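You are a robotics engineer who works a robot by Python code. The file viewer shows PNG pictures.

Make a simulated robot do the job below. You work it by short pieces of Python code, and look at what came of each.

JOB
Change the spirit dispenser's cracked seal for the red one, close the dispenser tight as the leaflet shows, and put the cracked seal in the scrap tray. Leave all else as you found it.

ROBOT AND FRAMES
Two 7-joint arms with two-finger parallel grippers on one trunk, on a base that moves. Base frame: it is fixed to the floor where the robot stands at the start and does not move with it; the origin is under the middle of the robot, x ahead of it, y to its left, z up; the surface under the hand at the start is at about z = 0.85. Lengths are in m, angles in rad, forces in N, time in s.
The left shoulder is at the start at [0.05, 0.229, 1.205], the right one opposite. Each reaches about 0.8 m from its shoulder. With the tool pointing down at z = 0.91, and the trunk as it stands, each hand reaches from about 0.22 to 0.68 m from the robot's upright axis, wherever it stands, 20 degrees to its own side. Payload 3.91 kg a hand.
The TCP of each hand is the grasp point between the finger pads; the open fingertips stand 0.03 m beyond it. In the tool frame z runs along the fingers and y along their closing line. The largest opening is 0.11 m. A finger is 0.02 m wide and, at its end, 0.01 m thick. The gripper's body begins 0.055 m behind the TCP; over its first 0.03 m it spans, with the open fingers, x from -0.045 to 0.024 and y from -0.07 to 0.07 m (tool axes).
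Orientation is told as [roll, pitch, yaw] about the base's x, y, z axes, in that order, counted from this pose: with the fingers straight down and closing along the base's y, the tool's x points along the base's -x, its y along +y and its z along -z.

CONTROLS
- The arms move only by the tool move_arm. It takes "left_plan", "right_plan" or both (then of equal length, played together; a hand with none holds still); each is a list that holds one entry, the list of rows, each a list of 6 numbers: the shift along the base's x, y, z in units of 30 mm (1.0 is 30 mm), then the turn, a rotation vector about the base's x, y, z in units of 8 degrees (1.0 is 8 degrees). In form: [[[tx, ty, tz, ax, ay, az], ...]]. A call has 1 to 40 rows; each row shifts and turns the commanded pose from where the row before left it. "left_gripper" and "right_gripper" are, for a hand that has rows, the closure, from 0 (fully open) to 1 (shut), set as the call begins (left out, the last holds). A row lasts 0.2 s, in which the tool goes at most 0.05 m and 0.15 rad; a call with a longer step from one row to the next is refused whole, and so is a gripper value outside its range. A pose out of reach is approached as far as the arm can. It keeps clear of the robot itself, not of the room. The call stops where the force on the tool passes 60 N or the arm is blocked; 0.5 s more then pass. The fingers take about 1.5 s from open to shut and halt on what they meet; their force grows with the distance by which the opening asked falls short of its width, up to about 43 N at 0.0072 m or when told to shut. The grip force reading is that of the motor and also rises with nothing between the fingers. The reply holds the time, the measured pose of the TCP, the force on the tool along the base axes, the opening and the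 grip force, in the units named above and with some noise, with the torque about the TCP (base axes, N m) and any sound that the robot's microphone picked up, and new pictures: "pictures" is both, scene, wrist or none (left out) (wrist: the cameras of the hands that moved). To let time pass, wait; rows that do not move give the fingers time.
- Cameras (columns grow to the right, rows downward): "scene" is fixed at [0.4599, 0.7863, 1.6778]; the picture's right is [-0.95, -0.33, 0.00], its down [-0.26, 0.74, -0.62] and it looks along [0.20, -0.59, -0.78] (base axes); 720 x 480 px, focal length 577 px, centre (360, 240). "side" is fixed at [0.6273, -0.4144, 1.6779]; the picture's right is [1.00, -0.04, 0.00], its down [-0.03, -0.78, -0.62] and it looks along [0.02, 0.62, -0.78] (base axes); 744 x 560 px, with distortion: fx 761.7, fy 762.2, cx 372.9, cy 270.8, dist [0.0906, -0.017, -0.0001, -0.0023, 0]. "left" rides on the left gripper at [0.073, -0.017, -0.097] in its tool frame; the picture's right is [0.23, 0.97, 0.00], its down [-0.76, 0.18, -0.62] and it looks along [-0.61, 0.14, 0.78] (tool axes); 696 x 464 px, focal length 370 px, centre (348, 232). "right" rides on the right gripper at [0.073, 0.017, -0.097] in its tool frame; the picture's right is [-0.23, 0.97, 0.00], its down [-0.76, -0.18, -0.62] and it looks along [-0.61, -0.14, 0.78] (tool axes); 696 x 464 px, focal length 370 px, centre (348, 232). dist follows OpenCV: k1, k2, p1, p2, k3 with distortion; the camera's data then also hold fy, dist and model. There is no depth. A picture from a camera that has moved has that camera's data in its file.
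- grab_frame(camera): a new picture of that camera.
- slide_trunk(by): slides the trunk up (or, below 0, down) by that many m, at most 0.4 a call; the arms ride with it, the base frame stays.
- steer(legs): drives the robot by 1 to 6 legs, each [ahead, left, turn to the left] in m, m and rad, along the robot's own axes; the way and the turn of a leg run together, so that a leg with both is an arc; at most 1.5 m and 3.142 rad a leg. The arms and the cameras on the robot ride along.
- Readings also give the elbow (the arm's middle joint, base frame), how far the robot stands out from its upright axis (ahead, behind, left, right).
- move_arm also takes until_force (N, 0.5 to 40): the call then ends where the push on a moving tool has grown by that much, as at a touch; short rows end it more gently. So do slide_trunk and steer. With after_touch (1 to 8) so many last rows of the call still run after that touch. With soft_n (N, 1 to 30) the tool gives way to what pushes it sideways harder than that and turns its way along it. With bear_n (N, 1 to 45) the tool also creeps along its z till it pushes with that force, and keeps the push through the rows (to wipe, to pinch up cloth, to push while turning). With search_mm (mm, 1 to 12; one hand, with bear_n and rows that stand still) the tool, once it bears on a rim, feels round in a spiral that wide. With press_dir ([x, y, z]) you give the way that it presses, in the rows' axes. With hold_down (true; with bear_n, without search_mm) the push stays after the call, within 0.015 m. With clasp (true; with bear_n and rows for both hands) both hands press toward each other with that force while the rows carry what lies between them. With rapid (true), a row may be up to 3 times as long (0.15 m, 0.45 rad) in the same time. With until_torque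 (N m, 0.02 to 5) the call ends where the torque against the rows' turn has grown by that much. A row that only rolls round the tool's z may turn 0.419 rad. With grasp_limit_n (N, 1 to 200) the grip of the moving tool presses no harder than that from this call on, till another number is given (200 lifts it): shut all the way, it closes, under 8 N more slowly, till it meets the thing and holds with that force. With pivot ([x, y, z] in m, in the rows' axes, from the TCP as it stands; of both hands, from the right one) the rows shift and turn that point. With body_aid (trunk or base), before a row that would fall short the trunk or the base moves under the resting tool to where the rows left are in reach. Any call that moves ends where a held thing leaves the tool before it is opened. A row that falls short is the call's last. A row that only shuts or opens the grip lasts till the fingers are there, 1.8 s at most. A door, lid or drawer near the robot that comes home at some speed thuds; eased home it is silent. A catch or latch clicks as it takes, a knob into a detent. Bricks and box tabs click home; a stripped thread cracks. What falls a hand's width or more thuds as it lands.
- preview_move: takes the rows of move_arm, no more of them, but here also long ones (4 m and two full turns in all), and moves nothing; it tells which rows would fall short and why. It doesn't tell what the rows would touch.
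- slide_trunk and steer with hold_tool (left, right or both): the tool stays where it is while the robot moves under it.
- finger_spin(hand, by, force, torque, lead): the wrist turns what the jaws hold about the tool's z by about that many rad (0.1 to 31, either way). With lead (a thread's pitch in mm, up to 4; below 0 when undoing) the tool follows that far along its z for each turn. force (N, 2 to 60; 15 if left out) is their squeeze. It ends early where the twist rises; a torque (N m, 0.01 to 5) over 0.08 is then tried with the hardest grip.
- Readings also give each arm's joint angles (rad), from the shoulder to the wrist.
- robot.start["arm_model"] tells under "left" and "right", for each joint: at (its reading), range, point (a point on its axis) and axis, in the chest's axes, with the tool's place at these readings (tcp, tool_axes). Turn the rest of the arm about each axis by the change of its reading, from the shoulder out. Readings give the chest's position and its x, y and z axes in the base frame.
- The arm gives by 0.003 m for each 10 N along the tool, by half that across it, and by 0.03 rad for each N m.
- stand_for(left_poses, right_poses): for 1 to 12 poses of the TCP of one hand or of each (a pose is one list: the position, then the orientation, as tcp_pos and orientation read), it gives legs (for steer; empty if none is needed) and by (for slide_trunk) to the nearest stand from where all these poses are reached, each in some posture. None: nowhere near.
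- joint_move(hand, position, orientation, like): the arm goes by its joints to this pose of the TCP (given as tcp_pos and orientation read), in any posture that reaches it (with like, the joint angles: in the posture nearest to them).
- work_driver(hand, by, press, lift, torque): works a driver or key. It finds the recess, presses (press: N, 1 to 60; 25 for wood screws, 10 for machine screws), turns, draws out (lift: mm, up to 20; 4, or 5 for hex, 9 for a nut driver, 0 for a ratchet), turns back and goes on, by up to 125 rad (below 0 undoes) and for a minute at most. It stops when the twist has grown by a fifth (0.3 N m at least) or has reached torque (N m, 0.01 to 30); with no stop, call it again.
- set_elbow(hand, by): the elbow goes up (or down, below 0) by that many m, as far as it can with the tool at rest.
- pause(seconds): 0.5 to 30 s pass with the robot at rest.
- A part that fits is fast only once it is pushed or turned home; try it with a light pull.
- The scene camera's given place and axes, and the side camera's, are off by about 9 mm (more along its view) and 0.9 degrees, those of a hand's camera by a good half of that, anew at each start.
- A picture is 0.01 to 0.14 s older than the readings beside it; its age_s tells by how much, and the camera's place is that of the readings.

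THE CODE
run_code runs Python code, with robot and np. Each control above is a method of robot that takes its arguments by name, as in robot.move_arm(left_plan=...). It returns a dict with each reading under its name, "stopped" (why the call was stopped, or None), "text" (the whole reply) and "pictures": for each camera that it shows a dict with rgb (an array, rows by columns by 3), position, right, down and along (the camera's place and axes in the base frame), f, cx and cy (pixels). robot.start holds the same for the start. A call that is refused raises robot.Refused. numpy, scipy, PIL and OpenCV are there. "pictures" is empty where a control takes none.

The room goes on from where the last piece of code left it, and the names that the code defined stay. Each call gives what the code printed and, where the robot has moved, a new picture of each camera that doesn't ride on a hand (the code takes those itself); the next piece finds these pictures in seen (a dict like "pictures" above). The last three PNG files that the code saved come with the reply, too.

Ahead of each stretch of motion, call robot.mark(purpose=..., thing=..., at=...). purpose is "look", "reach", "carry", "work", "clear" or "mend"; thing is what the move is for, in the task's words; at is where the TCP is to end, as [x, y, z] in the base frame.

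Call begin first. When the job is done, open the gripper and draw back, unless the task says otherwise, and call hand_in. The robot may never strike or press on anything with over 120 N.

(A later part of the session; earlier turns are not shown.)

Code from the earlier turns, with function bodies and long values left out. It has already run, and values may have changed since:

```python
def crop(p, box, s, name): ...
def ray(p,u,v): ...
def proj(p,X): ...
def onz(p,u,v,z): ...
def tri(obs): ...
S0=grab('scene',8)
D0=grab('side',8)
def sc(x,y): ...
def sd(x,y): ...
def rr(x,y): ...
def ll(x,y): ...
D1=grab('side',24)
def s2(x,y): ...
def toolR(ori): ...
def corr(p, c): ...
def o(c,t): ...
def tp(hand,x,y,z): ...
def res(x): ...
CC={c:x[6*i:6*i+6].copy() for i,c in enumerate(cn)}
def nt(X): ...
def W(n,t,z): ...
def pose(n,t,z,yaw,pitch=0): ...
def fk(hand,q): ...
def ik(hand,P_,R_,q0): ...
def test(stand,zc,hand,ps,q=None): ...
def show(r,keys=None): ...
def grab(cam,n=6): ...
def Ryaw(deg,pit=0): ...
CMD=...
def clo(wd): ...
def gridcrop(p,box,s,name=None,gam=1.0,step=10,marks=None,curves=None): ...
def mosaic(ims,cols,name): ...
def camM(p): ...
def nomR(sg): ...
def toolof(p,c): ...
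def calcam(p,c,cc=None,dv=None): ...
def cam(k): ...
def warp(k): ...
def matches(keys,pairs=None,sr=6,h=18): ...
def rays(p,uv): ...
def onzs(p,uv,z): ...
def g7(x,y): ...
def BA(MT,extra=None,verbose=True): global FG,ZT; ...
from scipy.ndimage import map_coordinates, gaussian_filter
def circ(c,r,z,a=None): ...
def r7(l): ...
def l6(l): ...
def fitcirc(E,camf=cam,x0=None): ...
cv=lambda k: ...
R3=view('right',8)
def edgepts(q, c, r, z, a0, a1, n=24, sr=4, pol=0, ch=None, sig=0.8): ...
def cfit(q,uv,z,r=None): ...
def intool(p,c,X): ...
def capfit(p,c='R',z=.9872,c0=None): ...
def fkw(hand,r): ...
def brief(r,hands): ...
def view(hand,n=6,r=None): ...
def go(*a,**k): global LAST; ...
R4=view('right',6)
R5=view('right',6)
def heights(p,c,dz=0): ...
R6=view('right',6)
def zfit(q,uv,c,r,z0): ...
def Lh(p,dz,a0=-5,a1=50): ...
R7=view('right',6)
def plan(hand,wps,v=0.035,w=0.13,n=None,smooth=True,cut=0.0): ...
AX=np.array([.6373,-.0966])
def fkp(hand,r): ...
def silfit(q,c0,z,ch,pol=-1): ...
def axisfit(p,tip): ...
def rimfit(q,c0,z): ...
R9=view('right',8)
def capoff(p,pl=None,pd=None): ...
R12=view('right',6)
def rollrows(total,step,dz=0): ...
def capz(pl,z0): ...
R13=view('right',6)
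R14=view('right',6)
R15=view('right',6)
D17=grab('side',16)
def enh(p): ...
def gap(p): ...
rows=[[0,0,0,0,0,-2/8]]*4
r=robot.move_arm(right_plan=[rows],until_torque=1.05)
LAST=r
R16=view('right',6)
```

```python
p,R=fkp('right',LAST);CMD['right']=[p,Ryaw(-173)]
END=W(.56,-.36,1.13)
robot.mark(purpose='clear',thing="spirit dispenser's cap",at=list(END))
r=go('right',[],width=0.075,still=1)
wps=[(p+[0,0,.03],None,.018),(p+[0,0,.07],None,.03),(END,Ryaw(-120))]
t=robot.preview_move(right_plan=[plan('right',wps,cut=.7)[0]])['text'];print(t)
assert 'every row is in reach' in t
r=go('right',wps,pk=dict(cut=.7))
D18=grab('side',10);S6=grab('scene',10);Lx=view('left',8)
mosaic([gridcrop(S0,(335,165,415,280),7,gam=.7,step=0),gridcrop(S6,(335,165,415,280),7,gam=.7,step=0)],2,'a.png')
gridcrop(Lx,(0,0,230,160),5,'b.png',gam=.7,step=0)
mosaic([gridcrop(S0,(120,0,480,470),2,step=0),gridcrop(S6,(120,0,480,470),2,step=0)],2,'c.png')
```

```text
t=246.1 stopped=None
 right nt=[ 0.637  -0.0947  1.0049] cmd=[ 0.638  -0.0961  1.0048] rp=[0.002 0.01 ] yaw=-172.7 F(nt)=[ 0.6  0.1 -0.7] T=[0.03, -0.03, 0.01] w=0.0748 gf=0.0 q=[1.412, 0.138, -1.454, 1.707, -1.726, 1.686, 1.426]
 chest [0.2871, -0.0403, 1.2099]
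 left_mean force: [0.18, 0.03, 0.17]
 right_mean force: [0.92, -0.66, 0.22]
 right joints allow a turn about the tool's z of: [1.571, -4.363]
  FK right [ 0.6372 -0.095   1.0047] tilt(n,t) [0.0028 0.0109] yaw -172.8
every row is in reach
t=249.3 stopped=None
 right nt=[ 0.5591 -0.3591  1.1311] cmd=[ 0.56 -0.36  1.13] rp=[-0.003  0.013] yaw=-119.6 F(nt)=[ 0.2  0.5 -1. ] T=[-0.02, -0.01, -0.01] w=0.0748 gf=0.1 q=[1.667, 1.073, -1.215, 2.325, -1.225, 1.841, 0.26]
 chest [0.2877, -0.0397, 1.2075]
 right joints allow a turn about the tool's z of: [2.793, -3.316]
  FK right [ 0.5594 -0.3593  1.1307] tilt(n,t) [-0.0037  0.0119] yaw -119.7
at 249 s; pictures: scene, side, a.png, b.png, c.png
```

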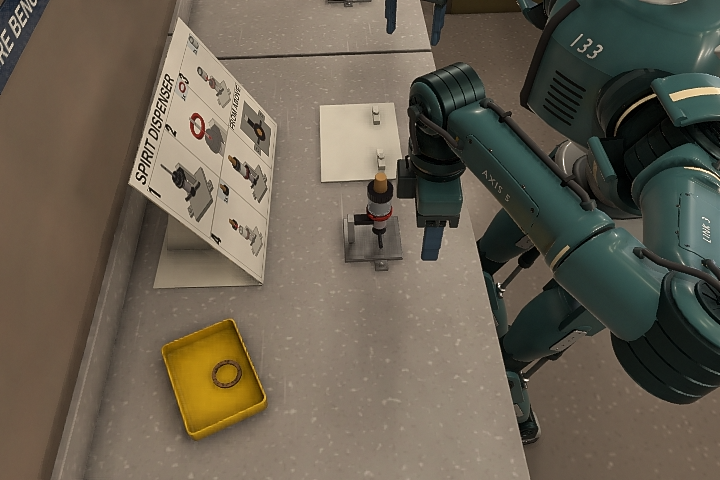

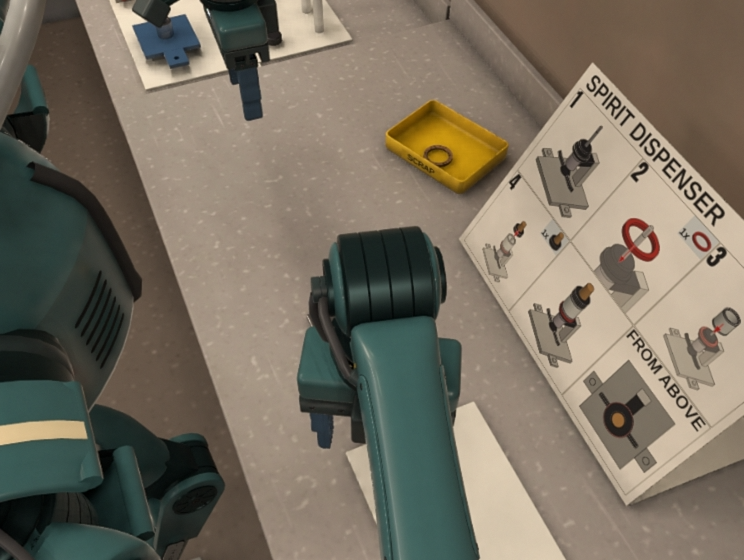

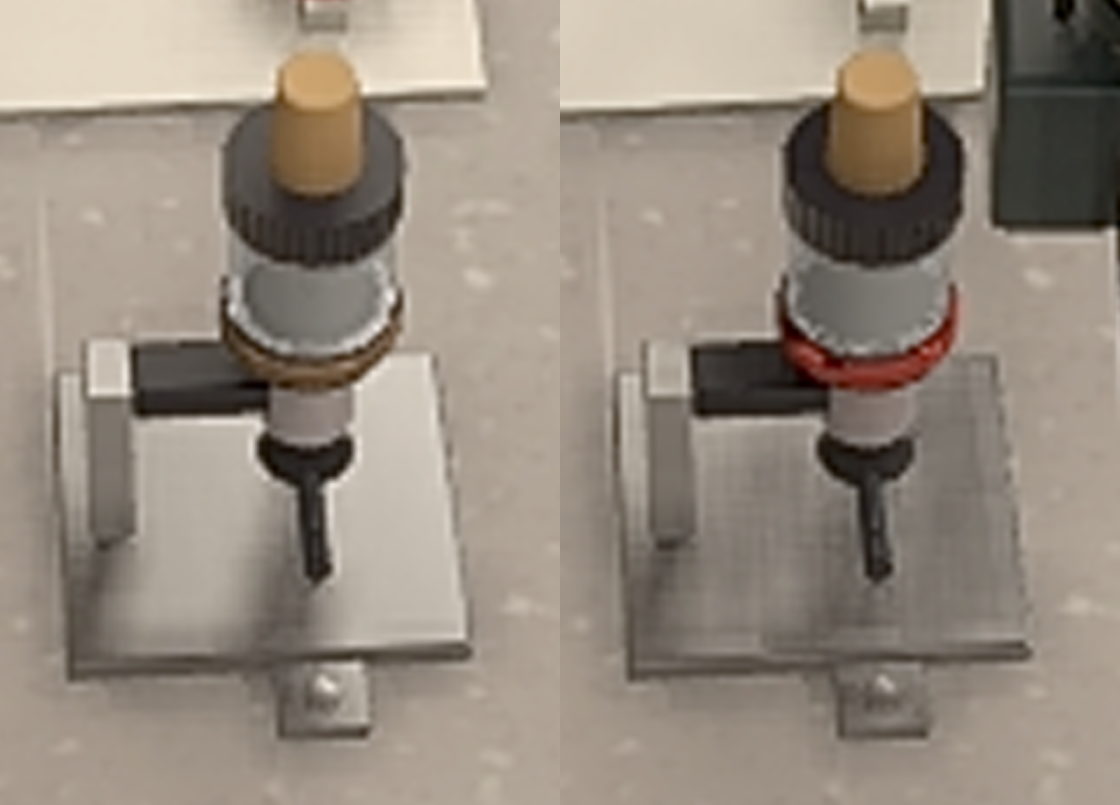

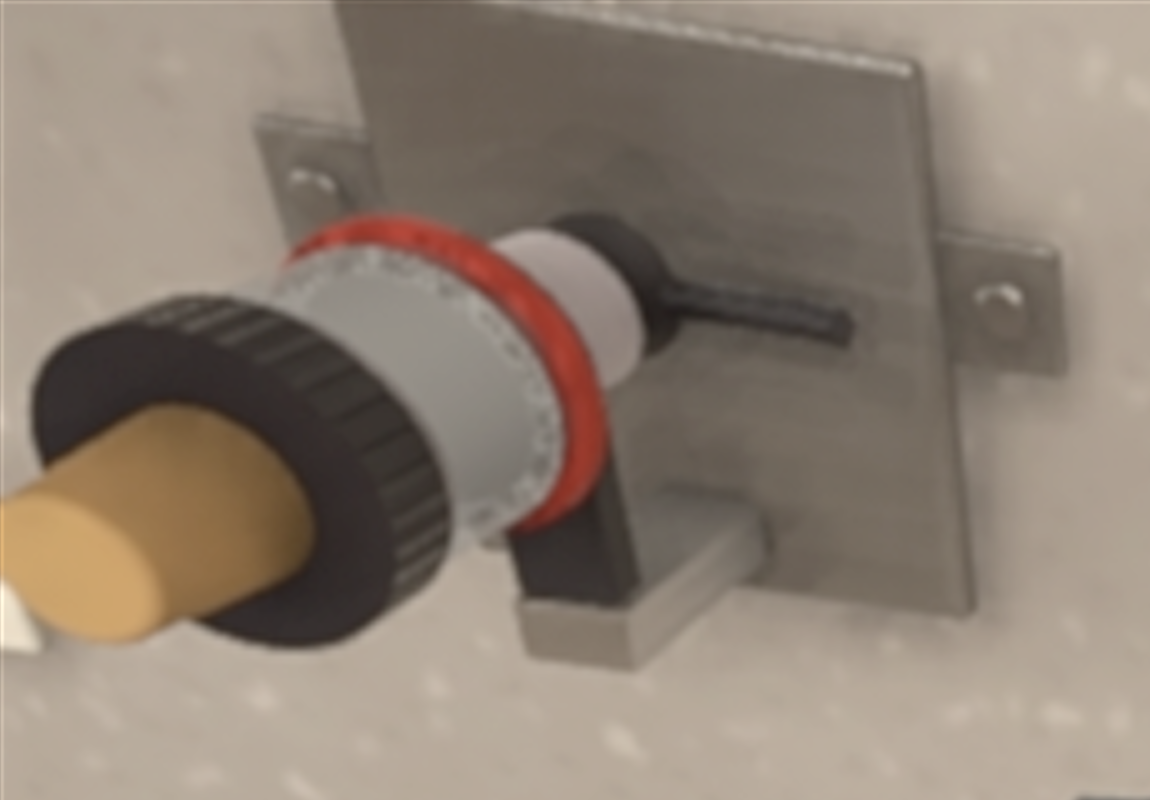

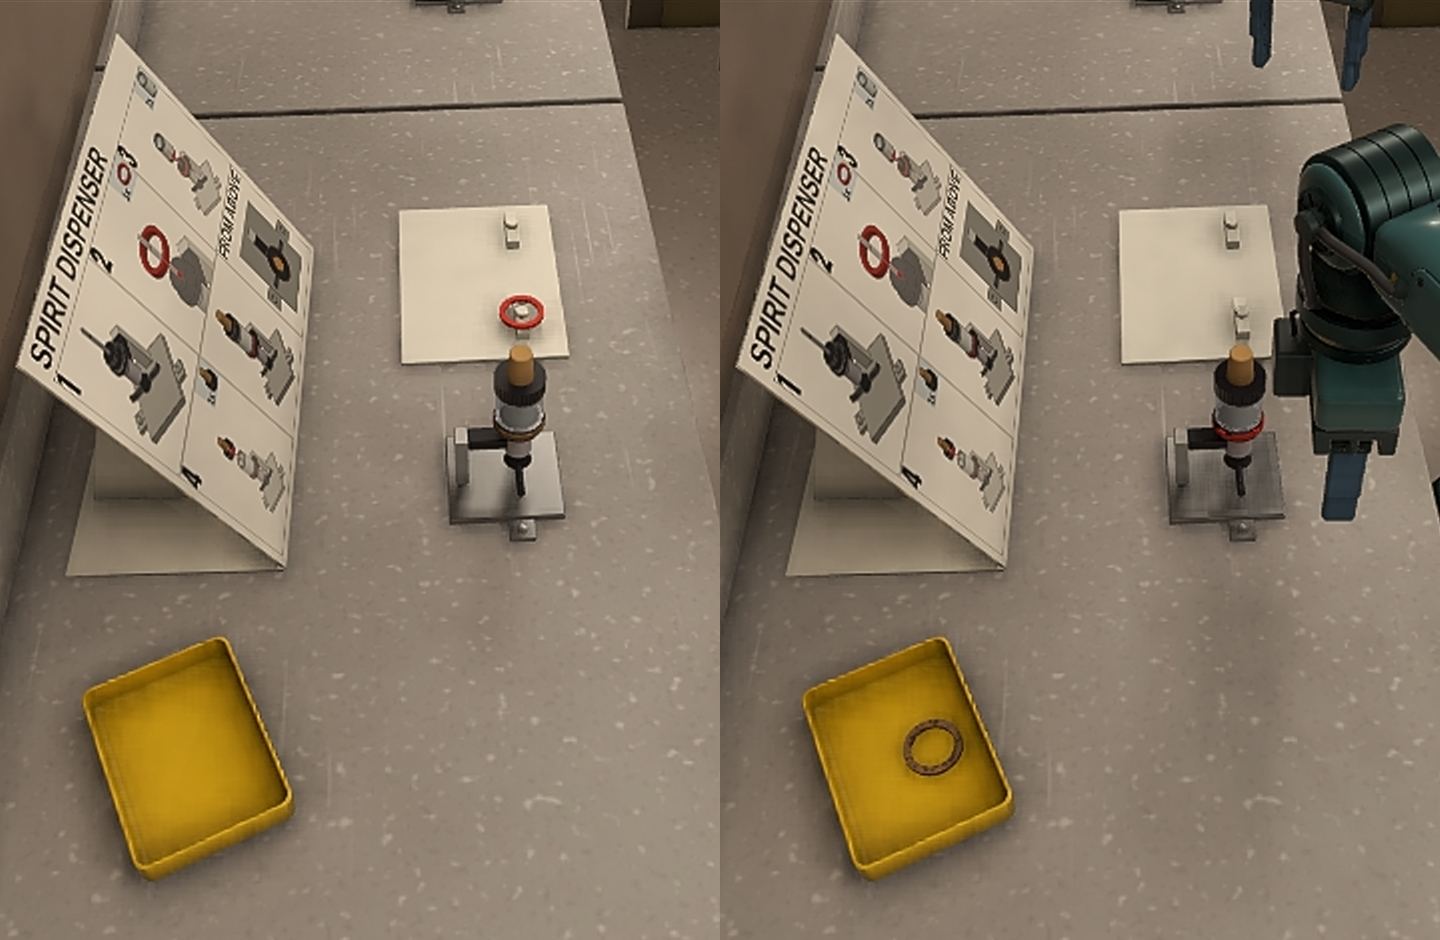

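Request:
hand_in()

```text
Handed in.
```

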